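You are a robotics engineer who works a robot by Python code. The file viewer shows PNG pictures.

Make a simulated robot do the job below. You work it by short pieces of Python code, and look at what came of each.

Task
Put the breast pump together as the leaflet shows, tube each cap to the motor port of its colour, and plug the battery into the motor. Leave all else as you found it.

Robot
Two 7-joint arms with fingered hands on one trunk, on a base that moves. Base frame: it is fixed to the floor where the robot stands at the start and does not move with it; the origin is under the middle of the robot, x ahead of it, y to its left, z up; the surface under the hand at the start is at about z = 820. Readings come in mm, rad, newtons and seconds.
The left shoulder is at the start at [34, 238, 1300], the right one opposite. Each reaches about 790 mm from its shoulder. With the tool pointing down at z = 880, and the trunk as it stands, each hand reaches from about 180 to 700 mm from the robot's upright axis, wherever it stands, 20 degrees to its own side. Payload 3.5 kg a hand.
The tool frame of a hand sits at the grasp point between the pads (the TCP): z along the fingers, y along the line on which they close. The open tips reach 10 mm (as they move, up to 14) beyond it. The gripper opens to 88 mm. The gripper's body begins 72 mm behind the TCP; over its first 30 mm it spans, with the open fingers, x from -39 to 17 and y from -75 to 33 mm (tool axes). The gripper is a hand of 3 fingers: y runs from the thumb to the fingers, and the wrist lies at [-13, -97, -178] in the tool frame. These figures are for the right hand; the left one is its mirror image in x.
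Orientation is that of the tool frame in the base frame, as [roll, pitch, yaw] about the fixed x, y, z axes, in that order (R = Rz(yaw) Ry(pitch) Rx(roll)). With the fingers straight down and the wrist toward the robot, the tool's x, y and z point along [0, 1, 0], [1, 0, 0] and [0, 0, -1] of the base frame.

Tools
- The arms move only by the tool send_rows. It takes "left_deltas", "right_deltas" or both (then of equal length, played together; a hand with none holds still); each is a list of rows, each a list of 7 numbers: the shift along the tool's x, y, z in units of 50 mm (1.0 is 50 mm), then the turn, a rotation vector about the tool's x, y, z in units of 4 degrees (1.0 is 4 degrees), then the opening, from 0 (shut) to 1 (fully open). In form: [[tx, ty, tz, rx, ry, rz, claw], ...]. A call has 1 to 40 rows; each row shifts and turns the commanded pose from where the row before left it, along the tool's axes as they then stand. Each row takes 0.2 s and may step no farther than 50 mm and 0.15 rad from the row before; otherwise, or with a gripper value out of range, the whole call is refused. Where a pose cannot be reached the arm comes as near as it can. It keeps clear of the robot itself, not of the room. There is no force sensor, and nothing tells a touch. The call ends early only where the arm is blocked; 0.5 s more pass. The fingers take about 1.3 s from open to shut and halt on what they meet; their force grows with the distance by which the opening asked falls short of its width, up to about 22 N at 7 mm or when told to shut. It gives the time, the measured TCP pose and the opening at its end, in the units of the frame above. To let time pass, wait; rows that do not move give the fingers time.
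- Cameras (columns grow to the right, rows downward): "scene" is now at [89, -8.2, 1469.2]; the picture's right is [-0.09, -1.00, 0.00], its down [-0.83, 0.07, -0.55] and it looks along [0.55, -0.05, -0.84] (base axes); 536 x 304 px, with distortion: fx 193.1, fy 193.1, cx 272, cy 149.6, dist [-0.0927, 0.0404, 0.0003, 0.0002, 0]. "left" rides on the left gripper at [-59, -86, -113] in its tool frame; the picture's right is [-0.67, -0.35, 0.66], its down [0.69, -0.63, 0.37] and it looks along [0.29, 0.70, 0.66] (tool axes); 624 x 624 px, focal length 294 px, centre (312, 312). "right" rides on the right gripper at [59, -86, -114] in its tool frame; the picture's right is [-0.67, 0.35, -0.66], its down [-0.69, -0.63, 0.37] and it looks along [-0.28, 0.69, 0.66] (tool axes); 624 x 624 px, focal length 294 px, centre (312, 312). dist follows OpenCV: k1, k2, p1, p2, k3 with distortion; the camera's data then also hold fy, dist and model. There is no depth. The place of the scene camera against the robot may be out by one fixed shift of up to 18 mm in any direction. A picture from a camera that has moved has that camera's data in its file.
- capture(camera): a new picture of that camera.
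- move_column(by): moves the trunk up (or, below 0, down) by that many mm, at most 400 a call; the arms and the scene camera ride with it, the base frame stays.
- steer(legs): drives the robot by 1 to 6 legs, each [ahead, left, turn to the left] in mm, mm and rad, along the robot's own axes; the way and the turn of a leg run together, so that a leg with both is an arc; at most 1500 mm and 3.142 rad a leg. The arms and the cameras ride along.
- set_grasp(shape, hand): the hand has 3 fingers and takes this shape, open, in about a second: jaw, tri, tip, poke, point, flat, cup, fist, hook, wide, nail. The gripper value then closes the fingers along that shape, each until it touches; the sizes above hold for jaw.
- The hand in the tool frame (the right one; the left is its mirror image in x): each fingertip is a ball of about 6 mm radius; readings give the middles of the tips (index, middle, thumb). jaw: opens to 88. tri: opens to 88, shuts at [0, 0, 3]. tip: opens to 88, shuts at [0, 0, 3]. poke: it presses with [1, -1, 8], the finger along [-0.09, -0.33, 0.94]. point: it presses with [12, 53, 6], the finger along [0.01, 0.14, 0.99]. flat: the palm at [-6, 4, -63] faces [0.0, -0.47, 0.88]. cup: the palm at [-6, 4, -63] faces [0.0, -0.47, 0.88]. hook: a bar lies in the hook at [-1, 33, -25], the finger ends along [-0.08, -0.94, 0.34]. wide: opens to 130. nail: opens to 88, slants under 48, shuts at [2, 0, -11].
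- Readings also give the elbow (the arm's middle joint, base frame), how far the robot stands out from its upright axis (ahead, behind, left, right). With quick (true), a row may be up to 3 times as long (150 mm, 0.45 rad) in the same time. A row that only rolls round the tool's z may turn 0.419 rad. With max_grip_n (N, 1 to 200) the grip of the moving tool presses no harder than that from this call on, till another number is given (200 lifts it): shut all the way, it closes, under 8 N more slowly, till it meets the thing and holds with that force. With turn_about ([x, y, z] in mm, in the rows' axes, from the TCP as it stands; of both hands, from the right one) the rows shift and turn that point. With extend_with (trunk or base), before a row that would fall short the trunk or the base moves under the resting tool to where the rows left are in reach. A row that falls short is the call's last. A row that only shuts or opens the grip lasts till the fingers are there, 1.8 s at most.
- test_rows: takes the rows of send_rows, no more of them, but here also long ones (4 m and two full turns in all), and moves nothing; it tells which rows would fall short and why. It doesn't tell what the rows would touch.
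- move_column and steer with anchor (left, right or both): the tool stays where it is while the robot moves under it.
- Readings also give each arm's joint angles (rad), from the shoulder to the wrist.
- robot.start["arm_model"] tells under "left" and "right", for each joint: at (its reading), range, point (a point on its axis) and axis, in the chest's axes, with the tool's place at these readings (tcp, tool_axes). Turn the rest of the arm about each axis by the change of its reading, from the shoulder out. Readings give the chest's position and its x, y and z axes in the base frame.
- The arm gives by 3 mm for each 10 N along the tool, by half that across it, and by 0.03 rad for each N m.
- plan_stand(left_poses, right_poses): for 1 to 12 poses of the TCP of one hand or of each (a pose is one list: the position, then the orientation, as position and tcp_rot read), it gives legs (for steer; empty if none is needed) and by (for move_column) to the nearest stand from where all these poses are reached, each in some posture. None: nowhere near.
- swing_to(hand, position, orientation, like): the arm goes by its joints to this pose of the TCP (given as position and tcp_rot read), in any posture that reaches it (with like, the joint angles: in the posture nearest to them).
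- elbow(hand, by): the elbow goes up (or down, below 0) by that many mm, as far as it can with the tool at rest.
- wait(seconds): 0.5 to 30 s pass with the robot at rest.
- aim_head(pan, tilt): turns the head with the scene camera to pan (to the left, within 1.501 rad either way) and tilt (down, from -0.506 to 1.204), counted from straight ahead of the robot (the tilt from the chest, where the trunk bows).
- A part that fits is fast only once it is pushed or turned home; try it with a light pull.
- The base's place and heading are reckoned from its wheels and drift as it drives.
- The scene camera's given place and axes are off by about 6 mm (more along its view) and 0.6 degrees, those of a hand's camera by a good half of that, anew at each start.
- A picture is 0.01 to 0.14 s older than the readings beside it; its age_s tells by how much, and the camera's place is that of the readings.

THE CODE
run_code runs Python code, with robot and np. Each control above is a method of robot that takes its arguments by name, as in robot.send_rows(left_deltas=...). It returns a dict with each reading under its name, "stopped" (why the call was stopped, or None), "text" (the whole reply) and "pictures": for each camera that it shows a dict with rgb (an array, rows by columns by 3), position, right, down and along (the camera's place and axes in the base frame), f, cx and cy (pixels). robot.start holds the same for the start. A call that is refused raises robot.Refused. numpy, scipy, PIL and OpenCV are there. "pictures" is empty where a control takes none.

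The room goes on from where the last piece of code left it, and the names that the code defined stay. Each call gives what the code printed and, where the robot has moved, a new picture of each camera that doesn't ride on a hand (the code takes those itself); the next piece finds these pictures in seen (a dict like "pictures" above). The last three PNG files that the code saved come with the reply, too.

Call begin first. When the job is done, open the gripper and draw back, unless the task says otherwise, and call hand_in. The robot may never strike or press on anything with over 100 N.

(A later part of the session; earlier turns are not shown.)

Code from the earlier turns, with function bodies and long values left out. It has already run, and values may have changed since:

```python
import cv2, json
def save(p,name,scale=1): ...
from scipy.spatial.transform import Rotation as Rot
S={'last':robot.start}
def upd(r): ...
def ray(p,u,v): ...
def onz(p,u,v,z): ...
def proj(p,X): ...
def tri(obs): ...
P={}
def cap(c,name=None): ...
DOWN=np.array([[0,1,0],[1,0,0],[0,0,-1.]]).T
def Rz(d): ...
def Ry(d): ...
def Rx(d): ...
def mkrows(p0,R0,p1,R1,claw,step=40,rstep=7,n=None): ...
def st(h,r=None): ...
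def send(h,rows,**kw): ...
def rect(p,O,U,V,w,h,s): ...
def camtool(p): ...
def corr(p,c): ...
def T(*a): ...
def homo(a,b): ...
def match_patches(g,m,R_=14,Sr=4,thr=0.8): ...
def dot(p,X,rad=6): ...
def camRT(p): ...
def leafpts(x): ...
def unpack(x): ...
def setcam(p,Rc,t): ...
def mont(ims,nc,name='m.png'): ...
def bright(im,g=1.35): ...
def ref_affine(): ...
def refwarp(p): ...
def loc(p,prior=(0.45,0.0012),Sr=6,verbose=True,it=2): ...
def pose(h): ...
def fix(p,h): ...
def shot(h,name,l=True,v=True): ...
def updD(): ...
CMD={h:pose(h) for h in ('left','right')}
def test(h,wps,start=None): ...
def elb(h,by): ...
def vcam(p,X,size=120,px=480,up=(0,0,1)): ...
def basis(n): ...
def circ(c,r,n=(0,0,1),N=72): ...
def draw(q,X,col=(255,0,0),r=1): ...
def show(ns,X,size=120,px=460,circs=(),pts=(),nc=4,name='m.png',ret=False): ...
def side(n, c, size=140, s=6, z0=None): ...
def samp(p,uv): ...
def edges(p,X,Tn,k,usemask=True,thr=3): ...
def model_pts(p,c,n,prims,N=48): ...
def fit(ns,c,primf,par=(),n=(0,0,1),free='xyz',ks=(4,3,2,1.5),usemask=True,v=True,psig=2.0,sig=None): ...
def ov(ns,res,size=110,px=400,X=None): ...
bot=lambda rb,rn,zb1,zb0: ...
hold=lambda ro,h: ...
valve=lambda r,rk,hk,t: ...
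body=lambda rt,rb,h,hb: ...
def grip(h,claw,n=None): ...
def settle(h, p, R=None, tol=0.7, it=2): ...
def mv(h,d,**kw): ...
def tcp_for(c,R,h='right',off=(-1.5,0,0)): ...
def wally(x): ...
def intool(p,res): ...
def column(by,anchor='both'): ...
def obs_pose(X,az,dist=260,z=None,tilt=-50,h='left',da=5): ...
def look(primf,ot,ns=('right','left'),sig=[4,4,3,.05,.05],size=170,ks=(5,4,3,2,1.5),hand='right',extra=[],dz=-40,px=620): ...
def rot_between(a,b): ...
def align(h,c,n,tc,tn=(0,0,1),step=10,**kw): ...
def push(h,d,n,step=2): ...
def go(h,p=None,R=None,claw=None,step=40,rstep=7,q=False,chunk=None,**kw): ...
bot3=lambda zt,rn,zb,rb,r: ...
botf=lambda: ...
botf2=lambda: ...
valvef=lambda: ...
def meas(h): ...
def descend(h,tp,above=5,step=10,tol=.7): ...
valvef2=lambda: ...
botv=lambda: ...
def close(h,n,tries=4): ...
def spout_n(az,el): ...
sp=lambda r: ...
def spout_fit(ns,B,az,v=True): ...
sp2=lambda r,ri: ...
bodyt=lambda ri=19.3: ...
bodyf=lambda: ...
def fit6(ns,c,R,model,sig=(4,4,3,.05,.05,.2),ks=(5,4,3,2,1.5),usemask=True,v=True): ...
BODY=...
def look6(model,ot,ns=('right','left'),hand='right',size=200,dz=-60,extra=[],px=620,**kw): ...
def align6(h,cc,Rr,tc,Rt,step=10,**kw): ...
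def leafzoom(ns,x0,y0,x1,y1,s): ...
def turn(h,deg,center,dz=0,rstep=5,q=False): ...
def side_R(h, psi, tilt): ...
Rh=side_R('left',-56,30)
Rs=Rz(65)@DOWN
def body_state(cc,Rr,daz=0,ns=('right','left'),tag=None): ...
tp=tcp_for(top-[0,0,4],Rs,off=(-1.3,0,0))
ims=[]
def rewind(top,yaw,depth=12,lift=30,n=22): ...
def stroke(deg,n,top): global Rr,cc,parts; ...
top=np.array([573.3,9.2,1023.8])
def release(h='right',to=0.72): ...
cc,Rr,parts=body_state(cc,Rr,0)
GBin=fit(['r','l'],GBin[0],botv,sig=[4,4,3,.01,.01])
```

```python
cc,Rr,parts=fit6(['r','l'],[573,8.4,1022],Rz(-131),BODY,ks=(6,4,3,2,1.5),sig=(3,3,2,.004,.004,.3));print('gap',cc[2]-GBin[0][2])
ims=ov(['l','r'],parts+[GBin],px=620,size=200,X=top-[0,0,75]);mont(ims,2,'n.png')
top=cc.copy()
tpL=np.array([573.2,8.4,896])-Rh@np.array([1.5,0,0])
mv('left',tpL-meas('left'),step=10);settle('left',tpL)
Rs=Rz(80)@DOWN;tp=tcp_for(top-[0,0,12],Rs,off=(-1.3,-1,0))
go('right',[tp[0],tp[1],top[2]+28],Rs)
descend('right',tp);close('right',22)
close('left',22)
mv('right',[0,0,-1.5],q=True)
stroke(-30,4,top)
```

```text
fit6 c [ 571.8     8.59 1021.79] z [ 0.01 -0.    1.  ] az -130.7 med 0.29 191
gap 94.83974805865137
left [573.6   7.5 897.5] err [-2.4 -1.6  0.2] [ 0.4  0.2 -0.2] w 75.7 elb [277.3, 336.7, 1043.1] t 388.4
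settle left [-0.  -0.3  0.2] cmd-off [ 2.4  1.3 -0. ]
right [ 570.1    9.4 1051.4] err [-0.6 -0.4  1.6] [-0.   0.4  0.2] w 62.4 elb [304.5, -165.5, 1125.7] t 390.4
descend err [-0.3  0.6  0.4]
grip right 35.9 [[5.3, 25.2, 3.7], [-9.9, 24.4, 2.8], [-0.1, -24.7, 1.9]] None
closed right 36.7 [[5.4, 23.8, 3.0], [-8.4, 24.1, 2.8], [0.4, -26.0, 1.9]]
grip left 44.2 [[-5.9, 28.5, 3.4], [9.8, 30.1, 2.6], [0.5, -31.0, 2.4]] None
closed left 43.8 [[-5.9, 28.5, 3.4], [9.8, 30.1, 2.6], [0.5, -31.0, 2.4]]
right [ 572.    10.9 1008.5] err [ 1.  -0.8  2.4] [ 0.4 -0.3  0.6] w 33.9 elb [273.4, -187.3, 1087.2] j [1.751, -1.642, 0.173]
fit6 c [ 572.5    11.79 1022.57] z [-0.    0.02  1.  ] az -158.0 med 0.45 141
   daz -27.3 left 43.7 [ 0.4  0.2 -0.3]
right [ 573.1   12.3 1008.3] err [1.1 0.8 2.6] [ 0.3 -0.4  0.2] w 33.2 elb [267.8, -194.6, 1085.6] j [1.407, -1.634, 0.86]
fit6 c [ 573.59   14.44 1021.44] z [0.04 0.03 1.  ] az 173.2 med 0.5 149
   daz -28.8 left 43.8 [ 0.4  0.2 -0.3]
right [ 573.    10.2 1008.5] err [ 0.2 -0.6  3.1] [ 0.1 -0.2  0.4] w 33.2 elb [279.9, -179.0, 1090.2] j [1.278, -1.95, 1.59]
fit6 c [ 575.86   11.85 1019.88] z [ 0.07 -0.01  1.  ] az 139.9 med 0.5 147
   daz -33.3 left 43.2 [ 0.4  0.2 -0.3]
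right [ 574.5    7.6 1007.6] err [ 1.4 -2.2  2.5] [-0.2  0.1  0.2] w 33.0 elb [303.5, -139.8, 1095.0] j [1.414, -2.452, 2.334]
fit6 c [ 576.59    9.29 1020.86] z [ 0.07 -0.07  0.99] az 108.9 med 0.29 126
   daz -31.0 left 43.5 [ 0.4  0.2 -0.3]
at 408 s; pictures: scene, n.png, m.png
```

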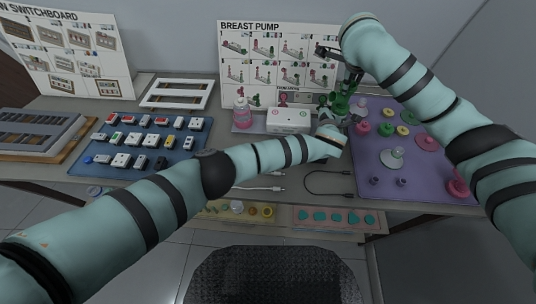

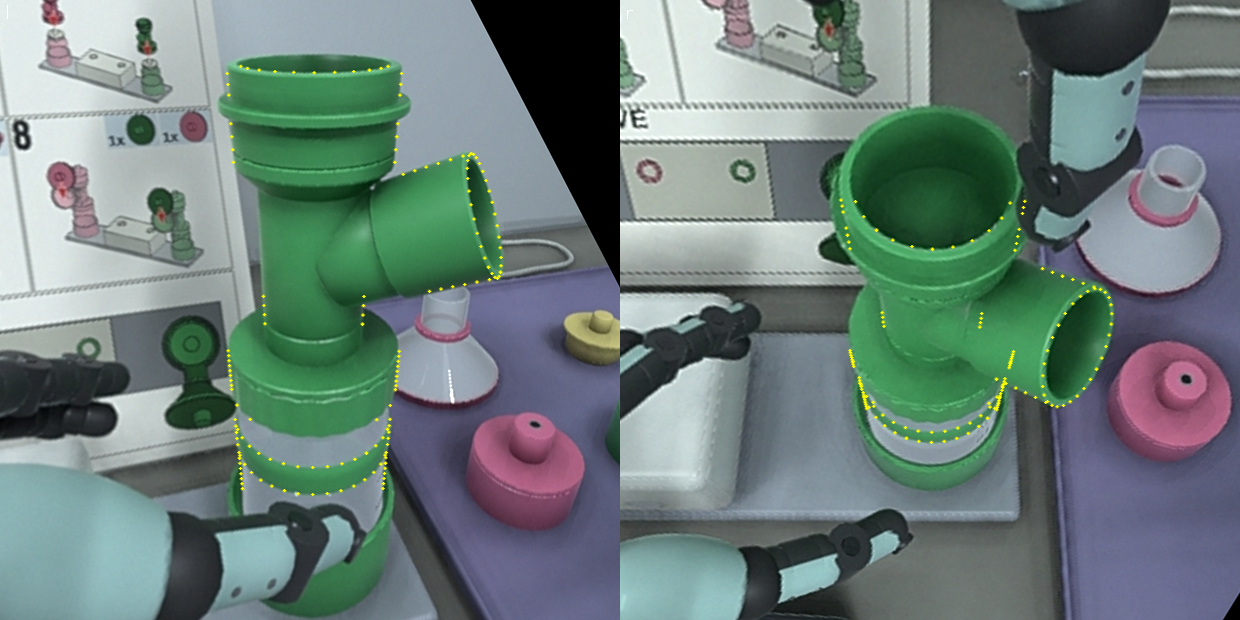

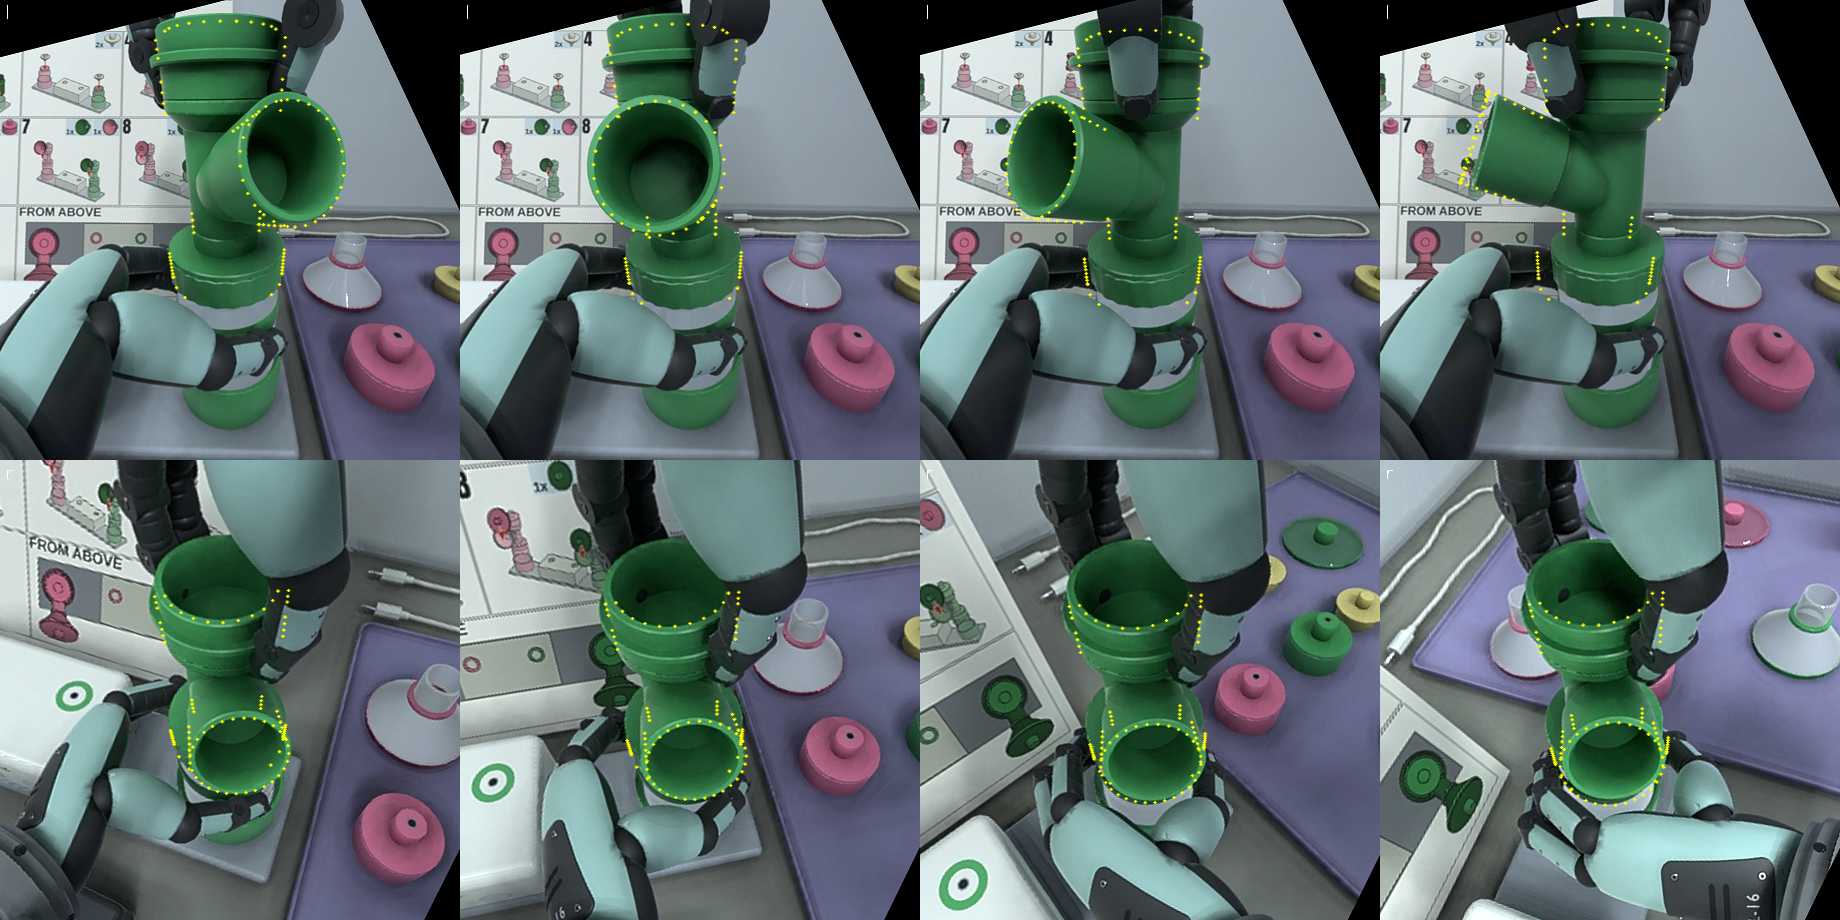

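```python
def azof(Rr): return np.degrees(np.arctan2(Rr[1,0],Rr[0,0]))
def body_state(cc,Rr,daz=0,ns=('right','left'),tag=None):
    nm=[]
    for h in ns: shot(h,h[0],v=False);nm.append(h[0])
    c0=(np.array(cc)+top)/2
    return fit6(nm,c0,Rz(daz+azof(Rr)),BODY,ks=(10,7,5,4,3,2,1.5),sig=(3,3,2,.012,.012,.3))
top=np.array([573.0,9.2,1021.0])
rewind(top,65)
cc=top.copy()
mv('right',[0,0,-1.5],q=True)
stroke(-30,4,top)
```

```text
grip right 48.3 [[4.6, 29.8, 2.8], [-8.7, 29.1, 2.5], [0.1, -31.4, 1.9]] None
grip right 63.2 [[4.5, 37.6, 3.0], [-8.7, 38.3, 3.2], [0.2, -38.6, 1.9]] None
descend err [0.1 0.1 0.2]
grip right 32.5 [[4.6, 27.2, 2.5], [-10.2, 20.0, 3.0], [0.7, -22.5, 2.1]] None
closed right 32.0 [[4.6, 27.2, 2.5], [-10.2, 20.0, 3.0], [0.4, -21.5, 2.1]]
right [ 575.    11.2 1007.4] err [1.1 0.8 3.7] [0.3 0.3 0.4] w 30.9 elb [267.2, -180.5, 1068.7] j [1.543, -1.693, 0.482]
fit6 c [ 568.66    8.34 1020.75] z [-0.   -0.05  1.  ] az 74.9 med 0.25 74
   daz -34.0 left 42.7 [ 0.2  0.1 -0.2]
right [ 575.7   10.3 1007.7] err [0.9 0.5 4.4] [0.2 0.2 0.3] w 30.3 elb [271.1, -176.1, 1067.9] j [1.278, -1.841, 1.175]
fit6 c [ 572.96   12.96 1020.78] z [ 0.08 -0.01  1.  ] az 34.4 med 0.33 79
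   daz -40.5 left 42.7 [ 0.1  0.5 -0.2]
at 427 s; pictures: scene, m.png
```

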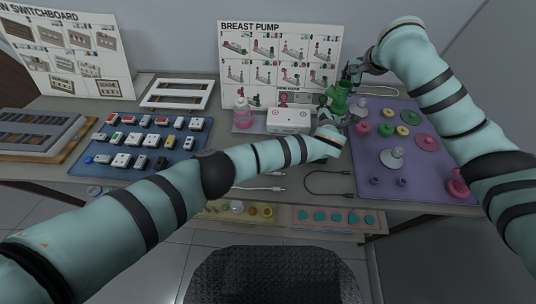

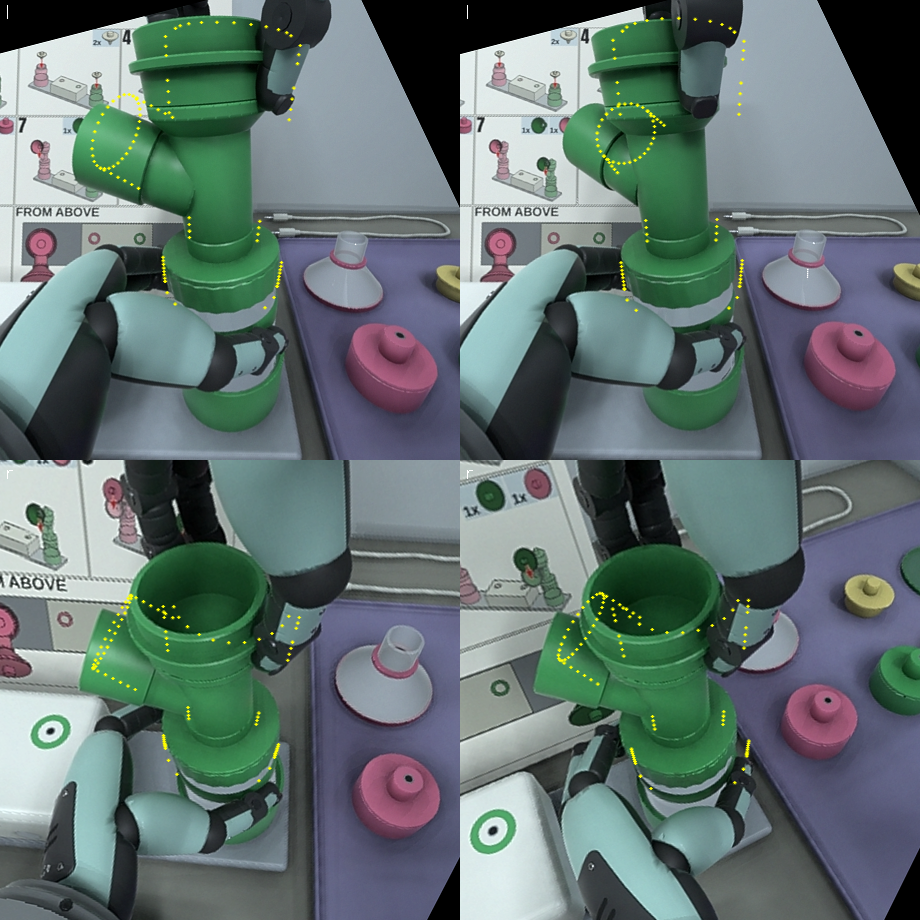

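```python
P['r_prev']=None
release();mv('right',[0,0,42],step=15)
release('left',0.85)
mv('left',-Rh[:,2]*60,step=15)
go('right',[573,9,1052],Rz(30)@DOWN)
top=np.array([573.0,8.8,1020.5])
cc,Rr,parts=body_state(top,Rz(50),0)
GBin=fit(['r','l'],GBin[0],botv,sig=[4,4,3,.01,.01]);print('gap',cc[2]-GBin[0][2])
mont(ov(['l','r'],parts+[GBin],px=620,size=200,X=top-[0,0,75])+[vcam(P['r'],top-[0,0,125],90,620)['rgb']],3)
```

```text
grip right 45.0 [[4.5, 28.6, 3.2], [-8.6, 26.8, 3.4], [0.0, -30.2, 2.5]] None
grip right 63.3 [[4.7, 37.9, 3.1], [-9.0, 36.7, 3.0], [-0.2, -38.8, 3.6]] None
right [ 575.4   10.3 1050.5] err [0.6 0.5 5.2] [0.2 0.  0.3] w 63.3 elb [286.9, -172.7, 1090.3] t 431.5
grip left 57.0 [[-5.3, 35.3, 3.7], [9.4, 34.2, 3.3], [0.0, -34.8, 1.8]] None
grip left 74.5 [[-5.4, 44.5, 4.6], [9.2, 42.9, 3.4], [-0.7, -43.4, 2.2]] None
left [544.9  49.8 927. ] err [-2.  -2.4 -0.3] [-0.   0.  -0.3] w 74.6 elb [274.3, 398.9, 1008.3] t 436.8
right [ 573.9    9.1 1056.6] err [0.9 0.1 4.6] [ 0.3 -0.2  0.1] w 63.3 elb [281.1, -181.7, 1090.4] t 438.0
fit6 c [ 572.84    7.61 1020.01] z [0. 0. 1.] az 58.3 med 0.25 200
fit c [573.78   7.43 927.06] n [ 0.01 -0.    1.  ] par [] med 0.26 132
gap 92.94024987825287
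at 438 s; pictures: scene, m.png
```

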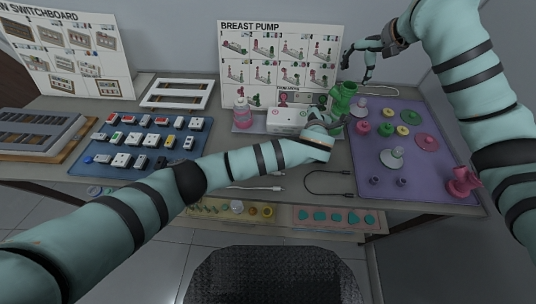

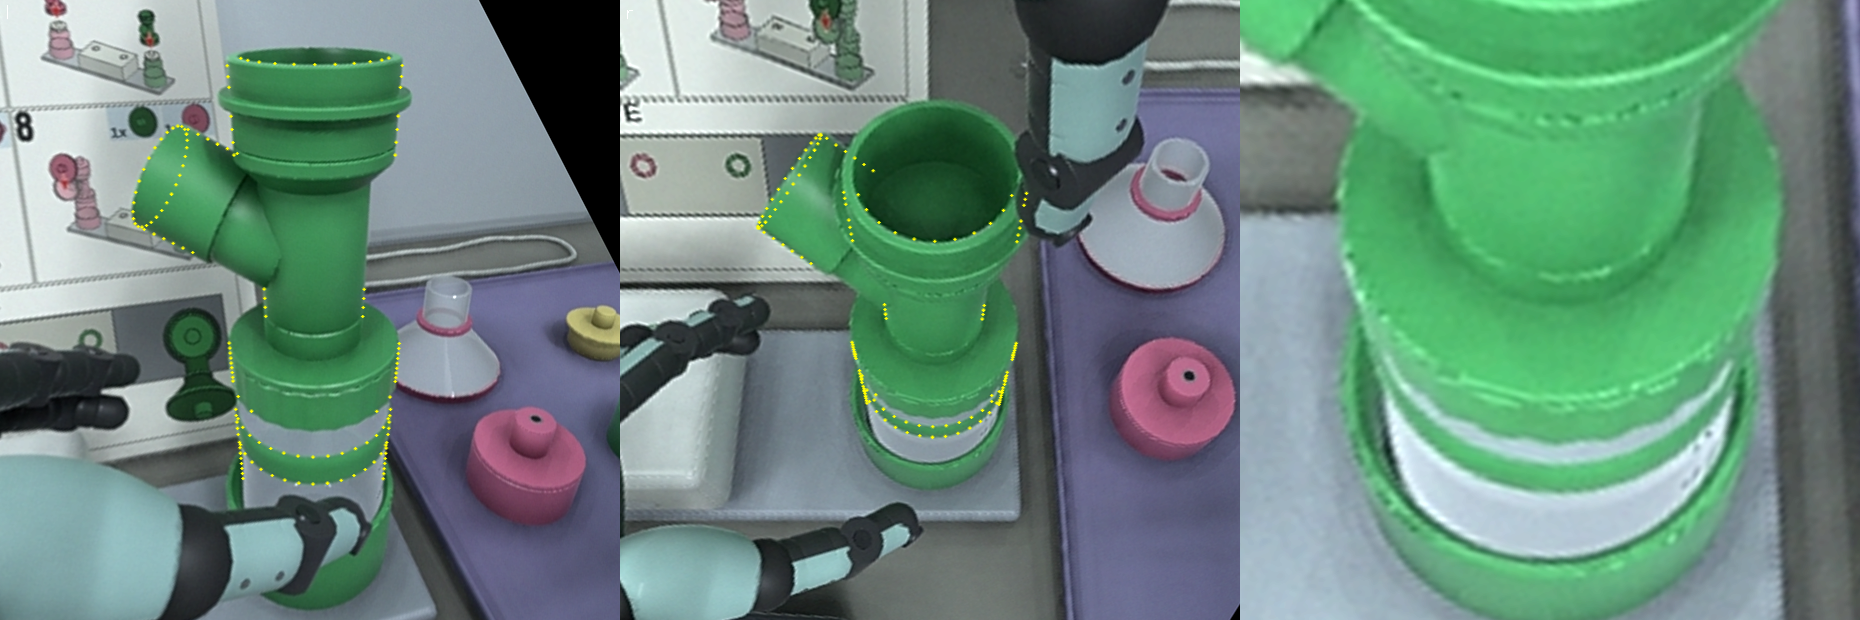

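```python
def sync(h):
    q=fix(cap(h),h);m=(q['tcpc'][0]+q['tcp'][0])/2;print('sync',h,np.round(m-CMD[h][0],1));CMD[h]=(m,CMD[h][1])
sync('right')
top=np.array([573.2,7.8,1020.0])
tpL=np.array([573.5,7.8,896])-Rh@np.array([1.5,0,3])
mv('left',tpL-meas('left'),step=10);settle('left',tpL)
Rs=Rz(98)@DOWN;tp=tcp_for(top-[0,0,12],Rs,off=(-1.3,-1,0))
go('right',[tp[0],tp[1],top[2]+28],Rs)
descend('right',tp);close('right',22)
close('left',22)
stroke(-20,4,top)
```

```text
sync right [-0.1  0.   4.9]
left [572.9   9.8 897.7] err [-1.5 -1.7 -1.8] [-0.   0.  -0.3] w 74.6 elb [280.5, 340.9, 1042.2] t 439.8
settle left [ 0.5  0.4 -1.1] cmd-off [2.  2.1 0.7]
right [ 573.5    9.8 1047.3] err [ 1.7  1.1 -0.7] [0.3 0.1 0.1] w 63.3 elb [325.1, -128.5, 1135.1] t 442.2
descend err [1.1 0.1 0.5]
grip right 35.4 [[5.2, 24.0, 3.0], [-10.2, 24.2, 3.0], [0.4, -25.0, 2.2]] None
closed right 35.3 [[5.2, 24.0, 3.0], [-10.2, 24.2, 3.0], [0.4, -25.0, 2.2]]
grip left 44.5 [[-5.2, 28.9, 2.8], [8.7, 29.5, 2.8], [0.3, -31.0, 2.6]] None
closed left 44.5 [[-5.2, 28.9, 2.8], [8.7, 29.5, 2.8], [0.3, -31.0, 2.6]]
right [ 574.1   10.3 1009.5] err [1.2 0.7 0.1] [ 0.5 -0.1  0.1] w 34.4 elb [299.2, -144.1, 1084.2] j [2.023, -2.019, -0.253]
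fit6 c [ 575.04   10.01 1022.99] z [0.03 0.01 1.  ] az 40.8 med 0.4 129
   daz -17.5 left 44.2 [ 0.1  0.2 -0.2]
right [ 574.4   10.6 1009.5] err [0.9 0.8 0.4] [ 0.3 -0.3  0.3] w 34.3 elb [279.1, -156.9, 1065.2] j [1.787, -1.852, 0.049]
fit6 c [ 575.25    9.81 1023.16] z [0.02 0.01 1.  ] az 20.9 med 0.35 114
   daz -19.8 left 44.2 [-0.   0.1 -0.3]
right [ 574.2    9.9 1009.4] err [-0.   0.1  0.5] [ 0.6 -0.1  0.4] w 34.2 elb [268.1, -170.1, 1059.7] j [1.557, -1.758, 0.415]
fit6 c [ 576.11    8.94 1023.09] z [0.03 0.   1.  ] az 2.8 med 0.26 106
   daz -18.1 left 44.2 [-0.1  0.2 -0.2]
right [ 576.3    8.7 1008.9] err [ 1.5 -0.7  0.2] [ 0.2 -0.1  0.6] w 34.2 elb [263.7, -168.6, 1056.0] j [1.349, -1.792, 0.848]
fit6 c [ 576.27    8.62 1022.83] z [ 0.03 -0.01  1.  ] az -19.8 med 0.21 119
   daz -22.6 left 44.1 [-0.1  0.2 -0.3]
at 456 s; pictures: scene, m.png
```

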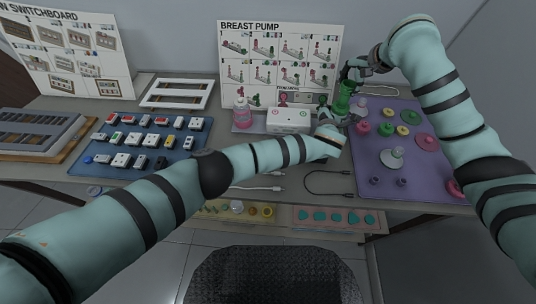

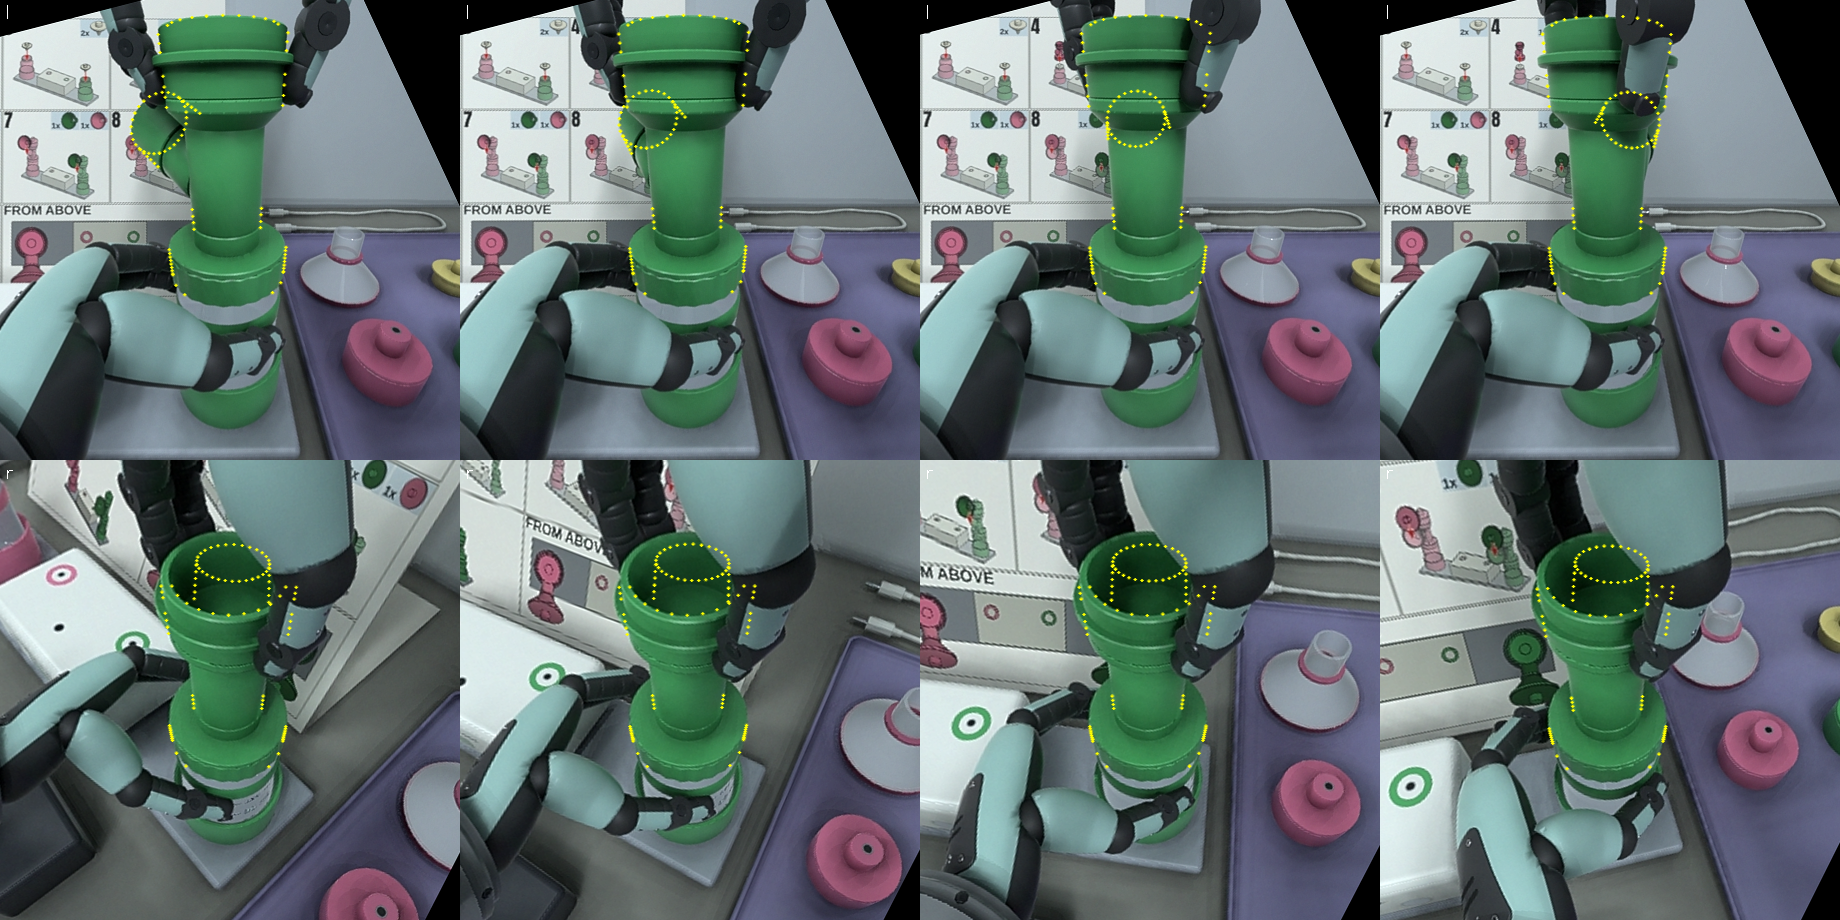

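```python
def unwrap(n,c,r=27.6,z0=860,z1=915,s=3):
    az=np.radians(np.arange(0,360,1/s*1.0));zz=np.arange(z1,z0,-1/(s*2.07))
    A,Z=np.meshgrid(az,zz);X=np.stack([c[0]+r*np.cos(A),c[1]+r*np.sin(A),Z],-1)
    p=P[n];q=proj(p,X.reshape(-1,3)).astype(np.float32)
    im=cv2.remap(p['rgb'],q[:,0].reshape(A.shape),q[:,1].reshape(A.shape),cv2.INTER_CUBIC)
    d=p['position'][:2]-np.array(c[:2]);vis=(np.cos(A)*d[0]+np.sin(A)*d[1])>r
    im=bright(im,1.6)*vis[:,:,None].astype(np.uint8)
    im=np.ascontiguousarray(im)
    for a in range(0,360,30): cv2.putText(im,str(a),(int(a*s),14),0,.45,(255,255,0));cv2.line(im,(int(a*s),0),(int(a*s),22),(255,255,0))
    return im
P['k0']=P['r']
stroke(-20,3,top)
release();mv('right',[0,0,42],step=15)
release('left',0.85)
mv('left',-Rh[:,2]*60,step=15)
go('right',[573,9,1052],Rz(30)@DOWN);shot('right','k1')
go('right',[573,9,1052],Rz(70)@DOWN)
cc,Rr,parts=body_state(top,Rr,0)
GBin=fit(['r','l'],GBin[0],botv,sig=[4,4,3,.01,.01]);print('gap',cc[2]-GBin[0][2])
mont([unwrap(n,GBin[0]) for n in ['r0','k1','r']],1,'n.png')
```

```text
right [ 577.1    8.6 1007.7] err [ 1.7 -0.4 -0.8] [ 0.3 -0.2  0.6] w 34.1 elb [271.9, -155.6, 1056.2] j [1.21, -1.976, 1.299]
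fit6 c [ 576.71    7.72 1022.82] z [ 0.04 -0.02  1.  ] az -39.8 med 0.2 113
   daz -20.0 left 43.9 [ 0.1  0.2 -0.3]
right [ 578.     7.7 1008. ] err [ 2.3 -0.7 -0.3] [-0.3  0.1  0.5] w 34.6 elb [286.3, -132.4, 1053.8] j [1.173, -2.267, 1.752]
fit6 c [ 577.87    6.1  1023.13] z [ 0.04 -0.02  1.  ] az -56.3 med 0.37 124
   daz -16.5 left 43.8 [ 0.1  0.  -0.5]
right [ 578.1    7.6 1008.2] err [ 2.3 -0.1  0.2] [-0.1 -0.1  1. ] w 34.2 elb [296.2, -88.7, 1040.6] j [1.189, -2.632, 2.194]
fit6 c [ 576.73    5.78 1023.33] z [ 0.04 -0.03  1.  ] az -70.2 med 0.33 108
   daz -13.9 left 43.3 [-0.   0.3 -1. ]
grip right 43.5 [[4.8, 26.3, 3.5], [-8.2, 26.3, 3.8], [0.2, -29.0, 3.0]] None
grip right 65.9 [[4.9, 36.7, 2.9], [-8.9, 38.1, 3.1], [0.0, -38.6, 3.6]] None
right [ 578.3    7.3 1052.1] err [ 2.5 -0.4  2.1] [0.1 0.1 0.2] w 65.8 elb [314.1, -98.2, 1076.9] t 467.9
grip left 57.6 [[-5.1, 34.8, 3.2], [9.0, 35.1, 2.7], [-0.1, -36.2, 1.9]] None
grip left 74.6 [[-4.7, 44.1, 2.4], [8.2, 43.5, 4.2], [0.3, -44.5, 1.5]] None
left [544.7  52.7 928.4] err [-0.7 -1.8 -1.1] [-0.1  0.  -0.2] w 74.6 elb [273.9, 404.9, 1010.6] t 473.2
right [ 573.9   10.2 1052.2] err [0.9 1.2 0.2] [-0.1  0.4  0.1] w 65.8 elb [282.4, -159.0, 1073.7] t 476.5
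loc 128 dt [ 0.49 -0.14  0.08] dr [-0.03  0.03 -0.08] rms 0.026
right [ 574.5    9.1 1052.4] err [1.5 0.1 0.4] [ 0.3 -0.4  0.4] w 65.8 elb [306.3, -141.9, 1091.7] t 478.1
fit6 c [ 572.56    9.44 1018.47] z [ 0.01 -0.    1.  ] az -67.0 med 0.25 179
fit c [572.73   9.88 927.8 ] n [0.   0.01 1.  ] par [] med 0.25 129
gap 90.67366338280567
at 478 s; pictures: scene, m.png, n.png
```

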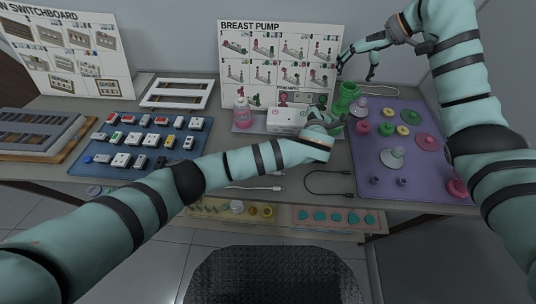

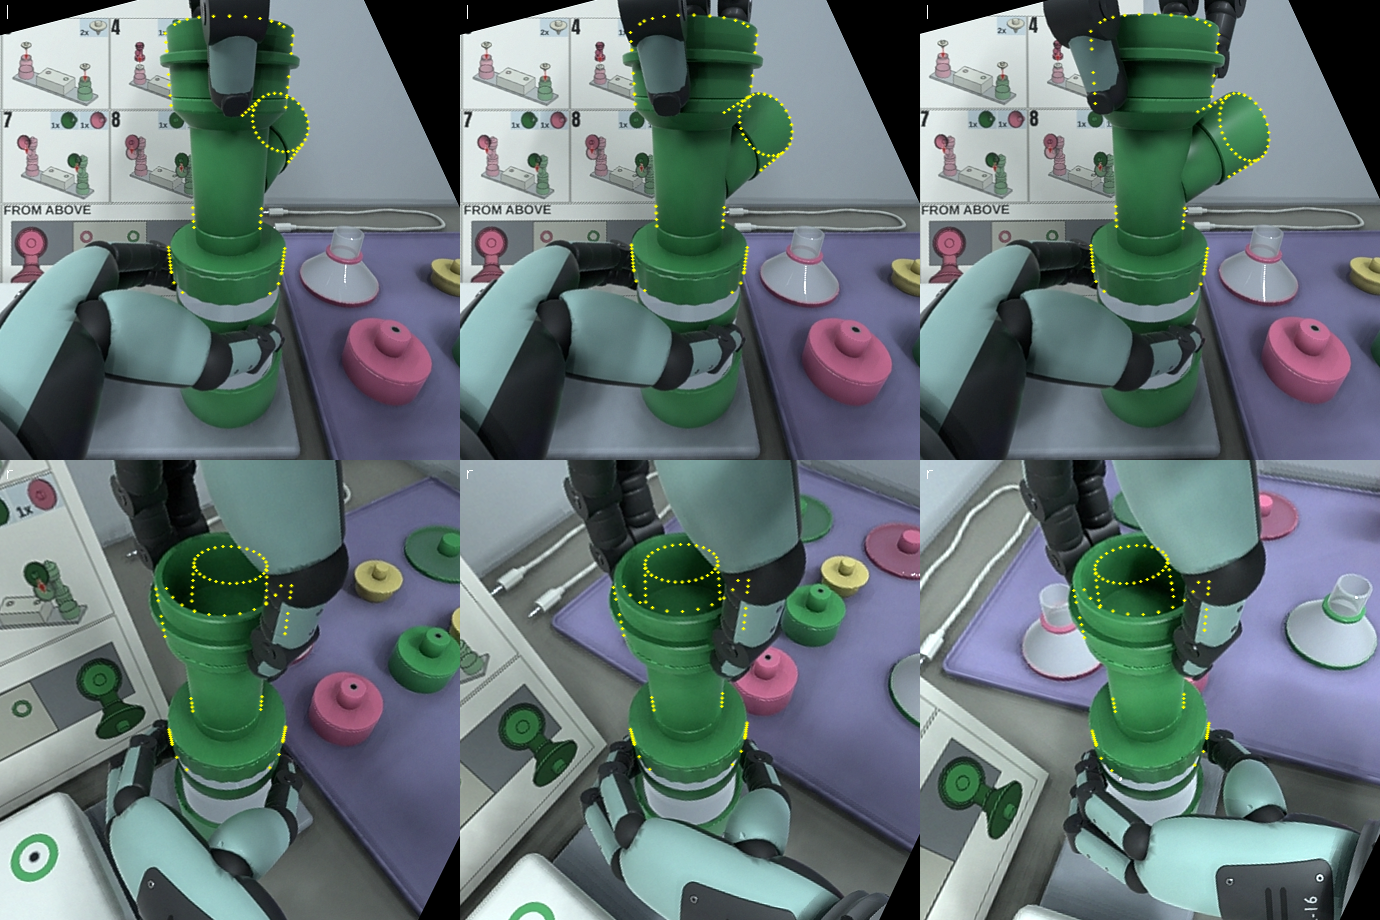

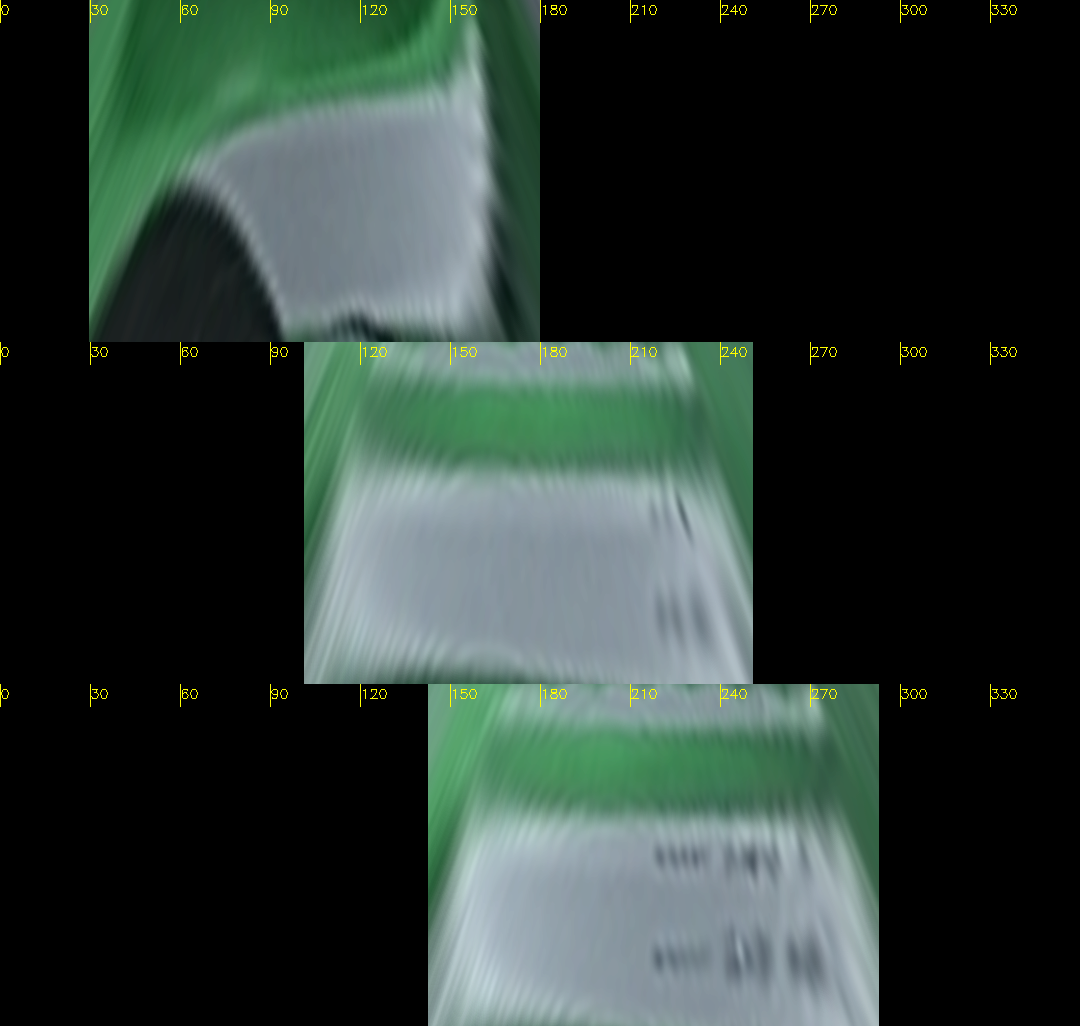

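```python
top=np.array([572.7,9.5,1018.5])
tpL=np.array([572.9,9.6,896])-Rh@np.array([1.5,0,3])
mv('left',tpL-meas('left'),step=10);settle('left',tpL)
Rs=Rz(65)@DOWN;tp=tcp_for(top-[0,0,12],Rs,off=(-1.3,-1,0))
go('right',[tp[0],tp[1],top[2]+28],Rs)
descend('right',tp);close('right',22)
close('left',22)
stroke(-12,3,top)
turn('right',3,top)
release('left',0.85)
mv('left',-Rh[:,2]*60,step=15)
release();mv('right',[0,0,42],step=15)
go('right',[573,9,1052],Rz(65)@DOWN)
cc,Rr,parts=body_state(top,Rr,0)
GBin=fit(['r','l'],GBin[0],botv,sig=[4,4,3,.01,.01]);print('gap',cc[2]-GBin[0][2])
mont([unwrap(n,GBin[0]) for n in ['l','r']],1,'n.png')
```

```text
left [569.7  11.  897.8] err [-3.2 -2.6 -1.8] [ 0.1  0.1 -0.3] w 74.6 elb [278.5, 345.2, 1039.3] t 479.8
settle left [-0.4 -0.3 -1.2] cmd-off [1.7 2.4 0.7]
right [ 573.6    9.8 1047.3] err [ 1.7 -1.2  0.8] [-0.1 -0.1  0.4] w 65.8 elb [300.1, -146.0, 1085.1] t 481.7
descend err [-0.2  0.6 -0.9]
grip right 34.2 [[6.4, 20.6, 2.9], [-9.3, 21.0, 2.3], [1.4, -28.3, 1.5]] None
closed right 34.2 [[6.4, 20.6, 2.9], [-9.3, 21.0, 2.3], [1.4, -28.3, 1.5]]
grip left 44.5 [[-5.0, 29.1, 2.7], [8.6, 29.0, 2.4], [-0.6, -33.2, 3.9]] None
closed left 44.5 [[-5.0, 29.1, 2.7], [8.6, 29.0, 2.4], [-0.6, -33.2, 3.9]]
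right [ 572.4   13.7 1004.4] err [2.2 1.6 0.1] [ 0.7 -0.4  0.9] w 32.7 elb [272.0, -140.3, 1046.4] j [1.691, -1.916, 0.138]
fit6 c [ 572.95    8.93 1020.04] z [0.01 0.01 1.  ] az -76.7 med 0.33 104
   daz -9.7 left 44.0 [-0.   0.2 -0.6]
right [ 572.7   13.6 1004.3] err [2.1 1.5 0.1] [ 0.8 -0.4  1.4] w 32.8 elb [269.4, -148.6, 1040.4] j [1.557, -1.861, 0.34]
fit6 c [ 572.93    8.43 1019.51] z [ 0.02 -0.    1.  ] az -75.6 med 0.47 120
   daz 1.1 left 44.7 [-0.2  0.4 -0.9]
right [ 573.6   12.6 1005.6] err [3.1 0.7 1.4] [ 0.4 -0.4  1.1] w 32.8 elb [272.0, -147.8, 1043.5] j [1.588, -1.869, 0.29]
grip left 58.5 [[-6.5, 34.7, 3.8], [9.3, 35.4, 3.8], [-0.1, -35.8, 1.7]] None
grip left 74.8 [[-4.9, 43.1, 3.6], [9.0, 44.1, 2.8], [0.5, -44.2, 1.7]] None
left [541.5  52.8 927.1] err [-2.9 -3.7 -2.4] [ 0.1  0.2 -0.2] w 74.8 elb [275.7, 400.9, 1008.2] t 499.3
grip right 46.9 [[5.0, 29.2, 4.0], [-8.8, 29.0, 3.7], [0.1, -29.4, 3.4]] None
grip right 64.9 [[5.4, 37.9, 3.6], [-8.6, 37.7, 4.3], [-0.2, -38.0, 3.3]] None
right [ 572.4   10.9 1046.9] err [ 1.9 -1.   0.7] [-0.1 -0.1  0.3] w 64.9 elb [286.1, -150.6, 1068.0] t 503.4
right [ 574.2    9.3 1054.3] err [1.2 0.3 2.3] [0.  0.1 0.5] w 64.9 elb [299.2, -145.9, 1086.9] t 504.6
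fit6 c [ 571.96    7.7  1018.61] z [-0.  0.  1.] az -76.9 med 0.28 141
fit c [572.4   8.2 927.7] n [0.   0.01 1.  ] par [] med 0.26 140
gap 90.9163877583054
at 505 s; pictures: scene, m.png, n.png
```

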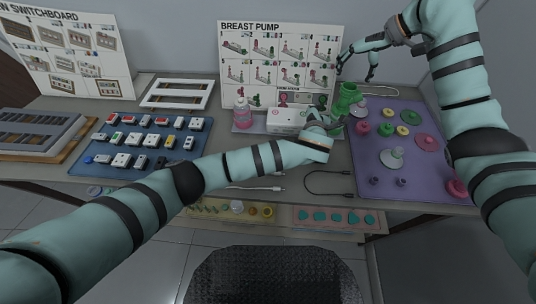

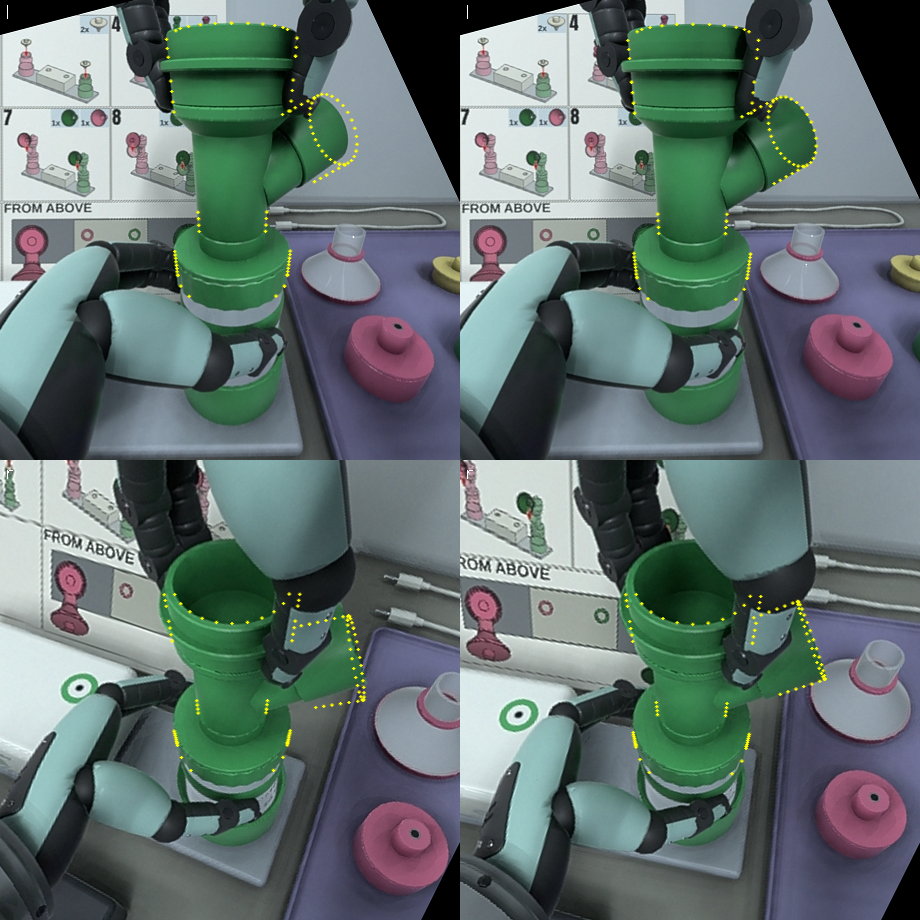

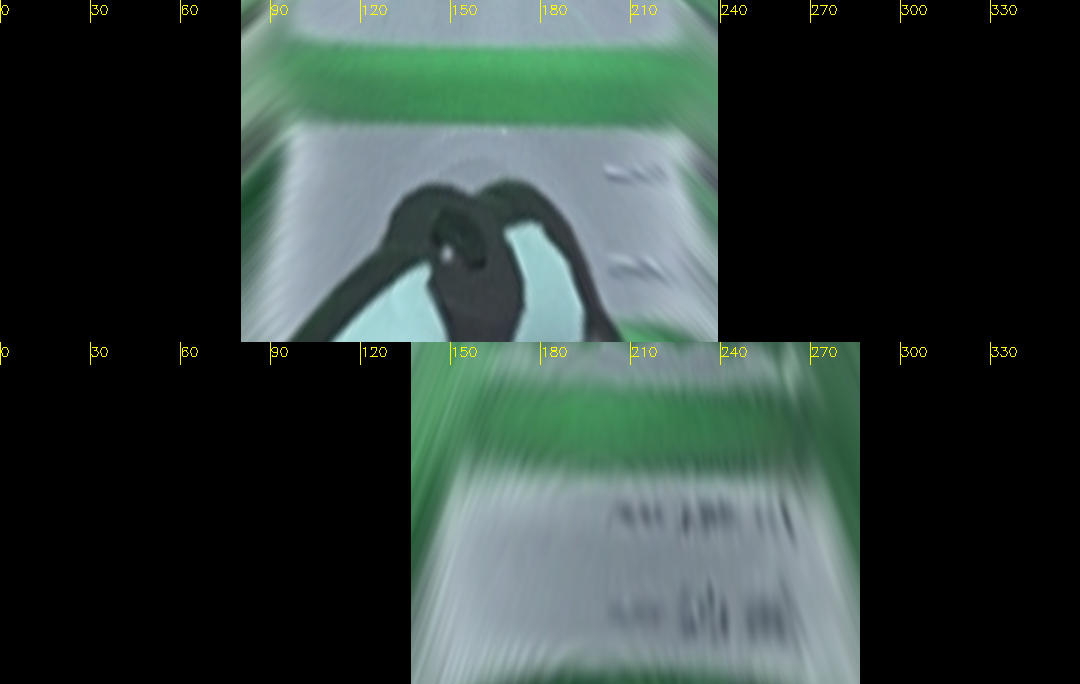

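```python
top=np.array([572.6,8.3,1018.6])
Rs=Rz(70)@DOWN;tp=tcp_for(top-[0,0,12],Rs,off=(-1.3,-1,0))
go('right',[tp[0],tp[1],top[2]+28],Rs)
descend('right',tp);close('right',22)
mv('right',[0.5,0.3,-2],q=True)
cen=CMD['right'][0]+CMD['right'][1]@np.array([-1.3,-1.5,0])
turn('right',-85,cen)
cc,Rr,parts=body_state(top,Rr,-85)
tpL=np.array([573.3,8.8,896])-Rh@np.array([1.5,0,3])
mv('left',tpL-meas('left'),step=10);settle('left',tpL)
close('left',22)
stroke(-8,2,top)
```

```text
right [ 573.4   10.1 1048.1] err [1.7 0.4 1.5] [0.1 0.3 0.3] w 64.9 elb [304.3, -141.9, 1089.3] t 505.2
descend err [-0.5 -0.6 -0. ]
grip right 35.1 [[4.9, 24.0, 3.6], [-9.8, 24.2, 3.1], [0.3, -25.7, 2.8]] None
closed right 35.0 [[4.9, 24.0, 3.6], [-9.8, 24.2, 3.1], [0.3, -25.7, 2.8]]
right [ 575.3   11.3 1004.7] err [2.  1.4 0.6] [-0.1 -0.3  0.1] w 34.2 elb [276.9, -109.8, 1023.3] j [1.065, -2.243, 1.504]
fit6 c [ 574.24    9.04 1019.23] z [ 0.02 -0.    1.  ] az -167.5 med 0.39 143
left [571.9  13.1 901.3] err [-2.7 -1.1  0.1] [ 0.1  0.1 -0.3] w 74.8 elb [279.3, 348.5, 1042.4] t 517.3
settle left [ 0.2  2.  -0.9] cmd-off [1.3 2.8 0.7]
grip left 47.8 [[-5.2, 30.0, 3.8], [9.2, 30.3, 2.8], [0.2, -31.9, 3.0]] None
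closed left 47.8 [[-5.2, 30.0, 3.8], [9.2, 30.3, 2.8], [0.2, -31.9, 3.0]]
right [ 575.8   11.2 1004.5] err [2.4 1.6 0.5] [-0.2 -0.2  0.6] w 34.3 elb [280.0, -94.7, 1020.1] j [1.025, -2.346, 1.651]
fit6 c [ 573.04    8.14 1019.19] z [-0. -0.  1.] az -171.9 med 0.4 104
   daz -4.4 left 46.3 [ 0.1  0.1 -0.4]
right [ 575.7   10.9 1004.4] err [2.2 1.5 0.4] [-0.2 -0.2  1. ] w 33.9 elb [279.3, -80.7, 1017.5] j [0.981, -2.457, 1.791]
fit6 c [ 572.56    6.94 1019.57] z [-0.   -0.01  1.  ] az 179.8 med 0.35 115
   daz -8.2 left 46.5 [-0.   0.2 -0.7]
at 523 s; pictures: scene, m.png
```

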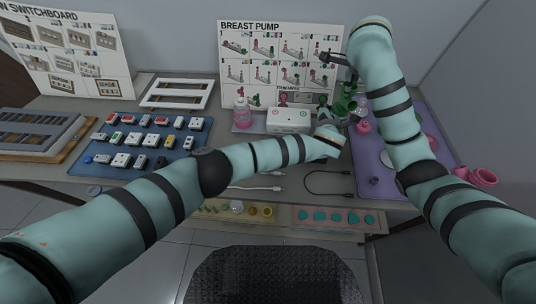

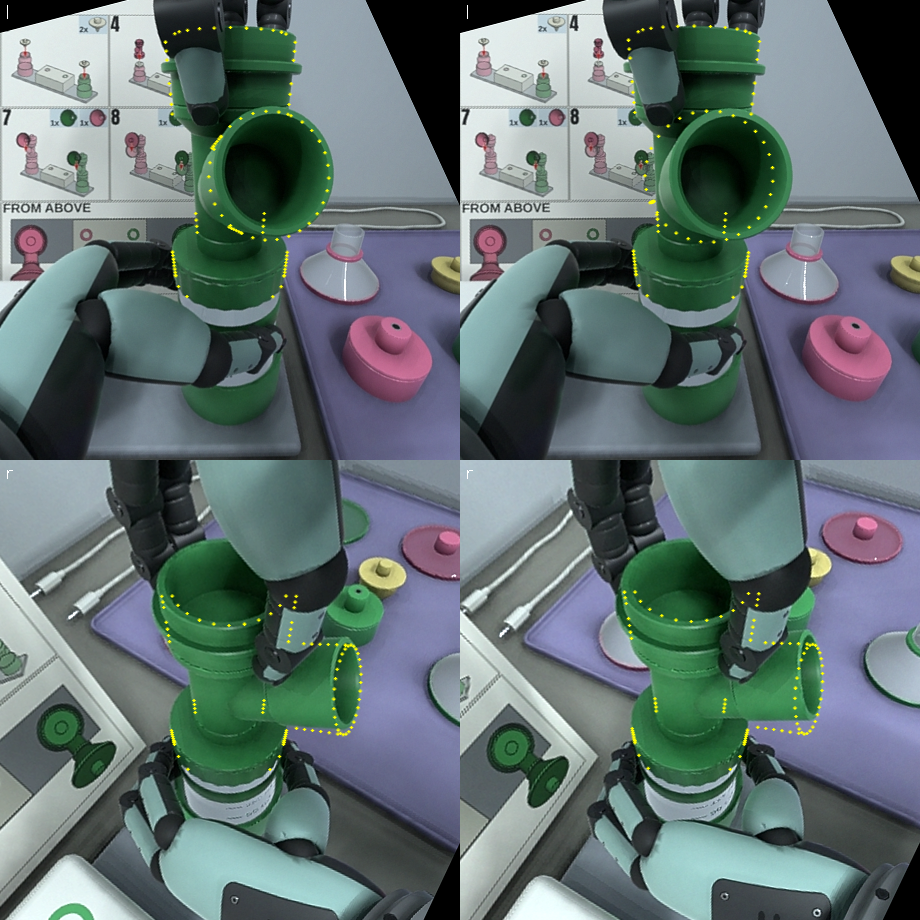

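```python
turn('right',-6,cen)
release('left',0.85)
mv('left',-Rh[:,2]*60,step=15)
shot('right','r',v=False);shot('left','l',v=False)
def body_search(ns,c,azs,**kw):
    best=None
    for az in azs:
        cc,Rr,parts=fit6(ns,c,Rz(az),BODY,ks=(6,4,3,2),sig=(3,3,2,.012,.012,.3),v=False)
        sc=0
        for m in ns:
            X,Tn=model_pts(P[m],*parts[1]);uv,nr,ok,gm=edges(P[m],X,Tn,1.5);sc+=np.minimum(gm[ok],25).sum()
        if best is None or sc>best[0]: best=(sc,cc,Rr)
    return fit6(ns,best[1],best[2],BODY,ks=(2,1.5),sig=(3,3,2,.012,.012,.3))
cc,Rr,parts=body_search(['r','l'],top,[170,177,184,191])
mont(ov(['l','r'],parts,px=620,size=200,X=top-[0,0,75]),2)
```

```text
right [ 575.4   11.1 1004.2] err [1.9 1.9 0.2] [-0.2 -0.6  1.5] w 33.9 elb [282.7, -62.0, 1013.8] j [0.939, -2.527, 1.88]
grip left 60.8 [[-5.0, 36.3, 2.9], [8.6, 35.7, 3.6], [-0.1, -36.4, 3.5]] None
grip left 76.0 [[-5.7, 43.8, 4.5], [10.2, 43.2, 4.2], [0.1, -43.9, 3.1]] None
left [541.2  54.3 927.8] err [-3.3 -1.9 -1.7] [ 0.1  0.1 -0.2] w 76.0 elb [271.7, 405.5, 1006.8] t 528.3
fit6 c [ 574.39    7.76 1018.8 ] z [ 0.02 -0.01  1.  ] az 169.0 med 0.32 137
at 528 s; pictures: scene, m.png
```

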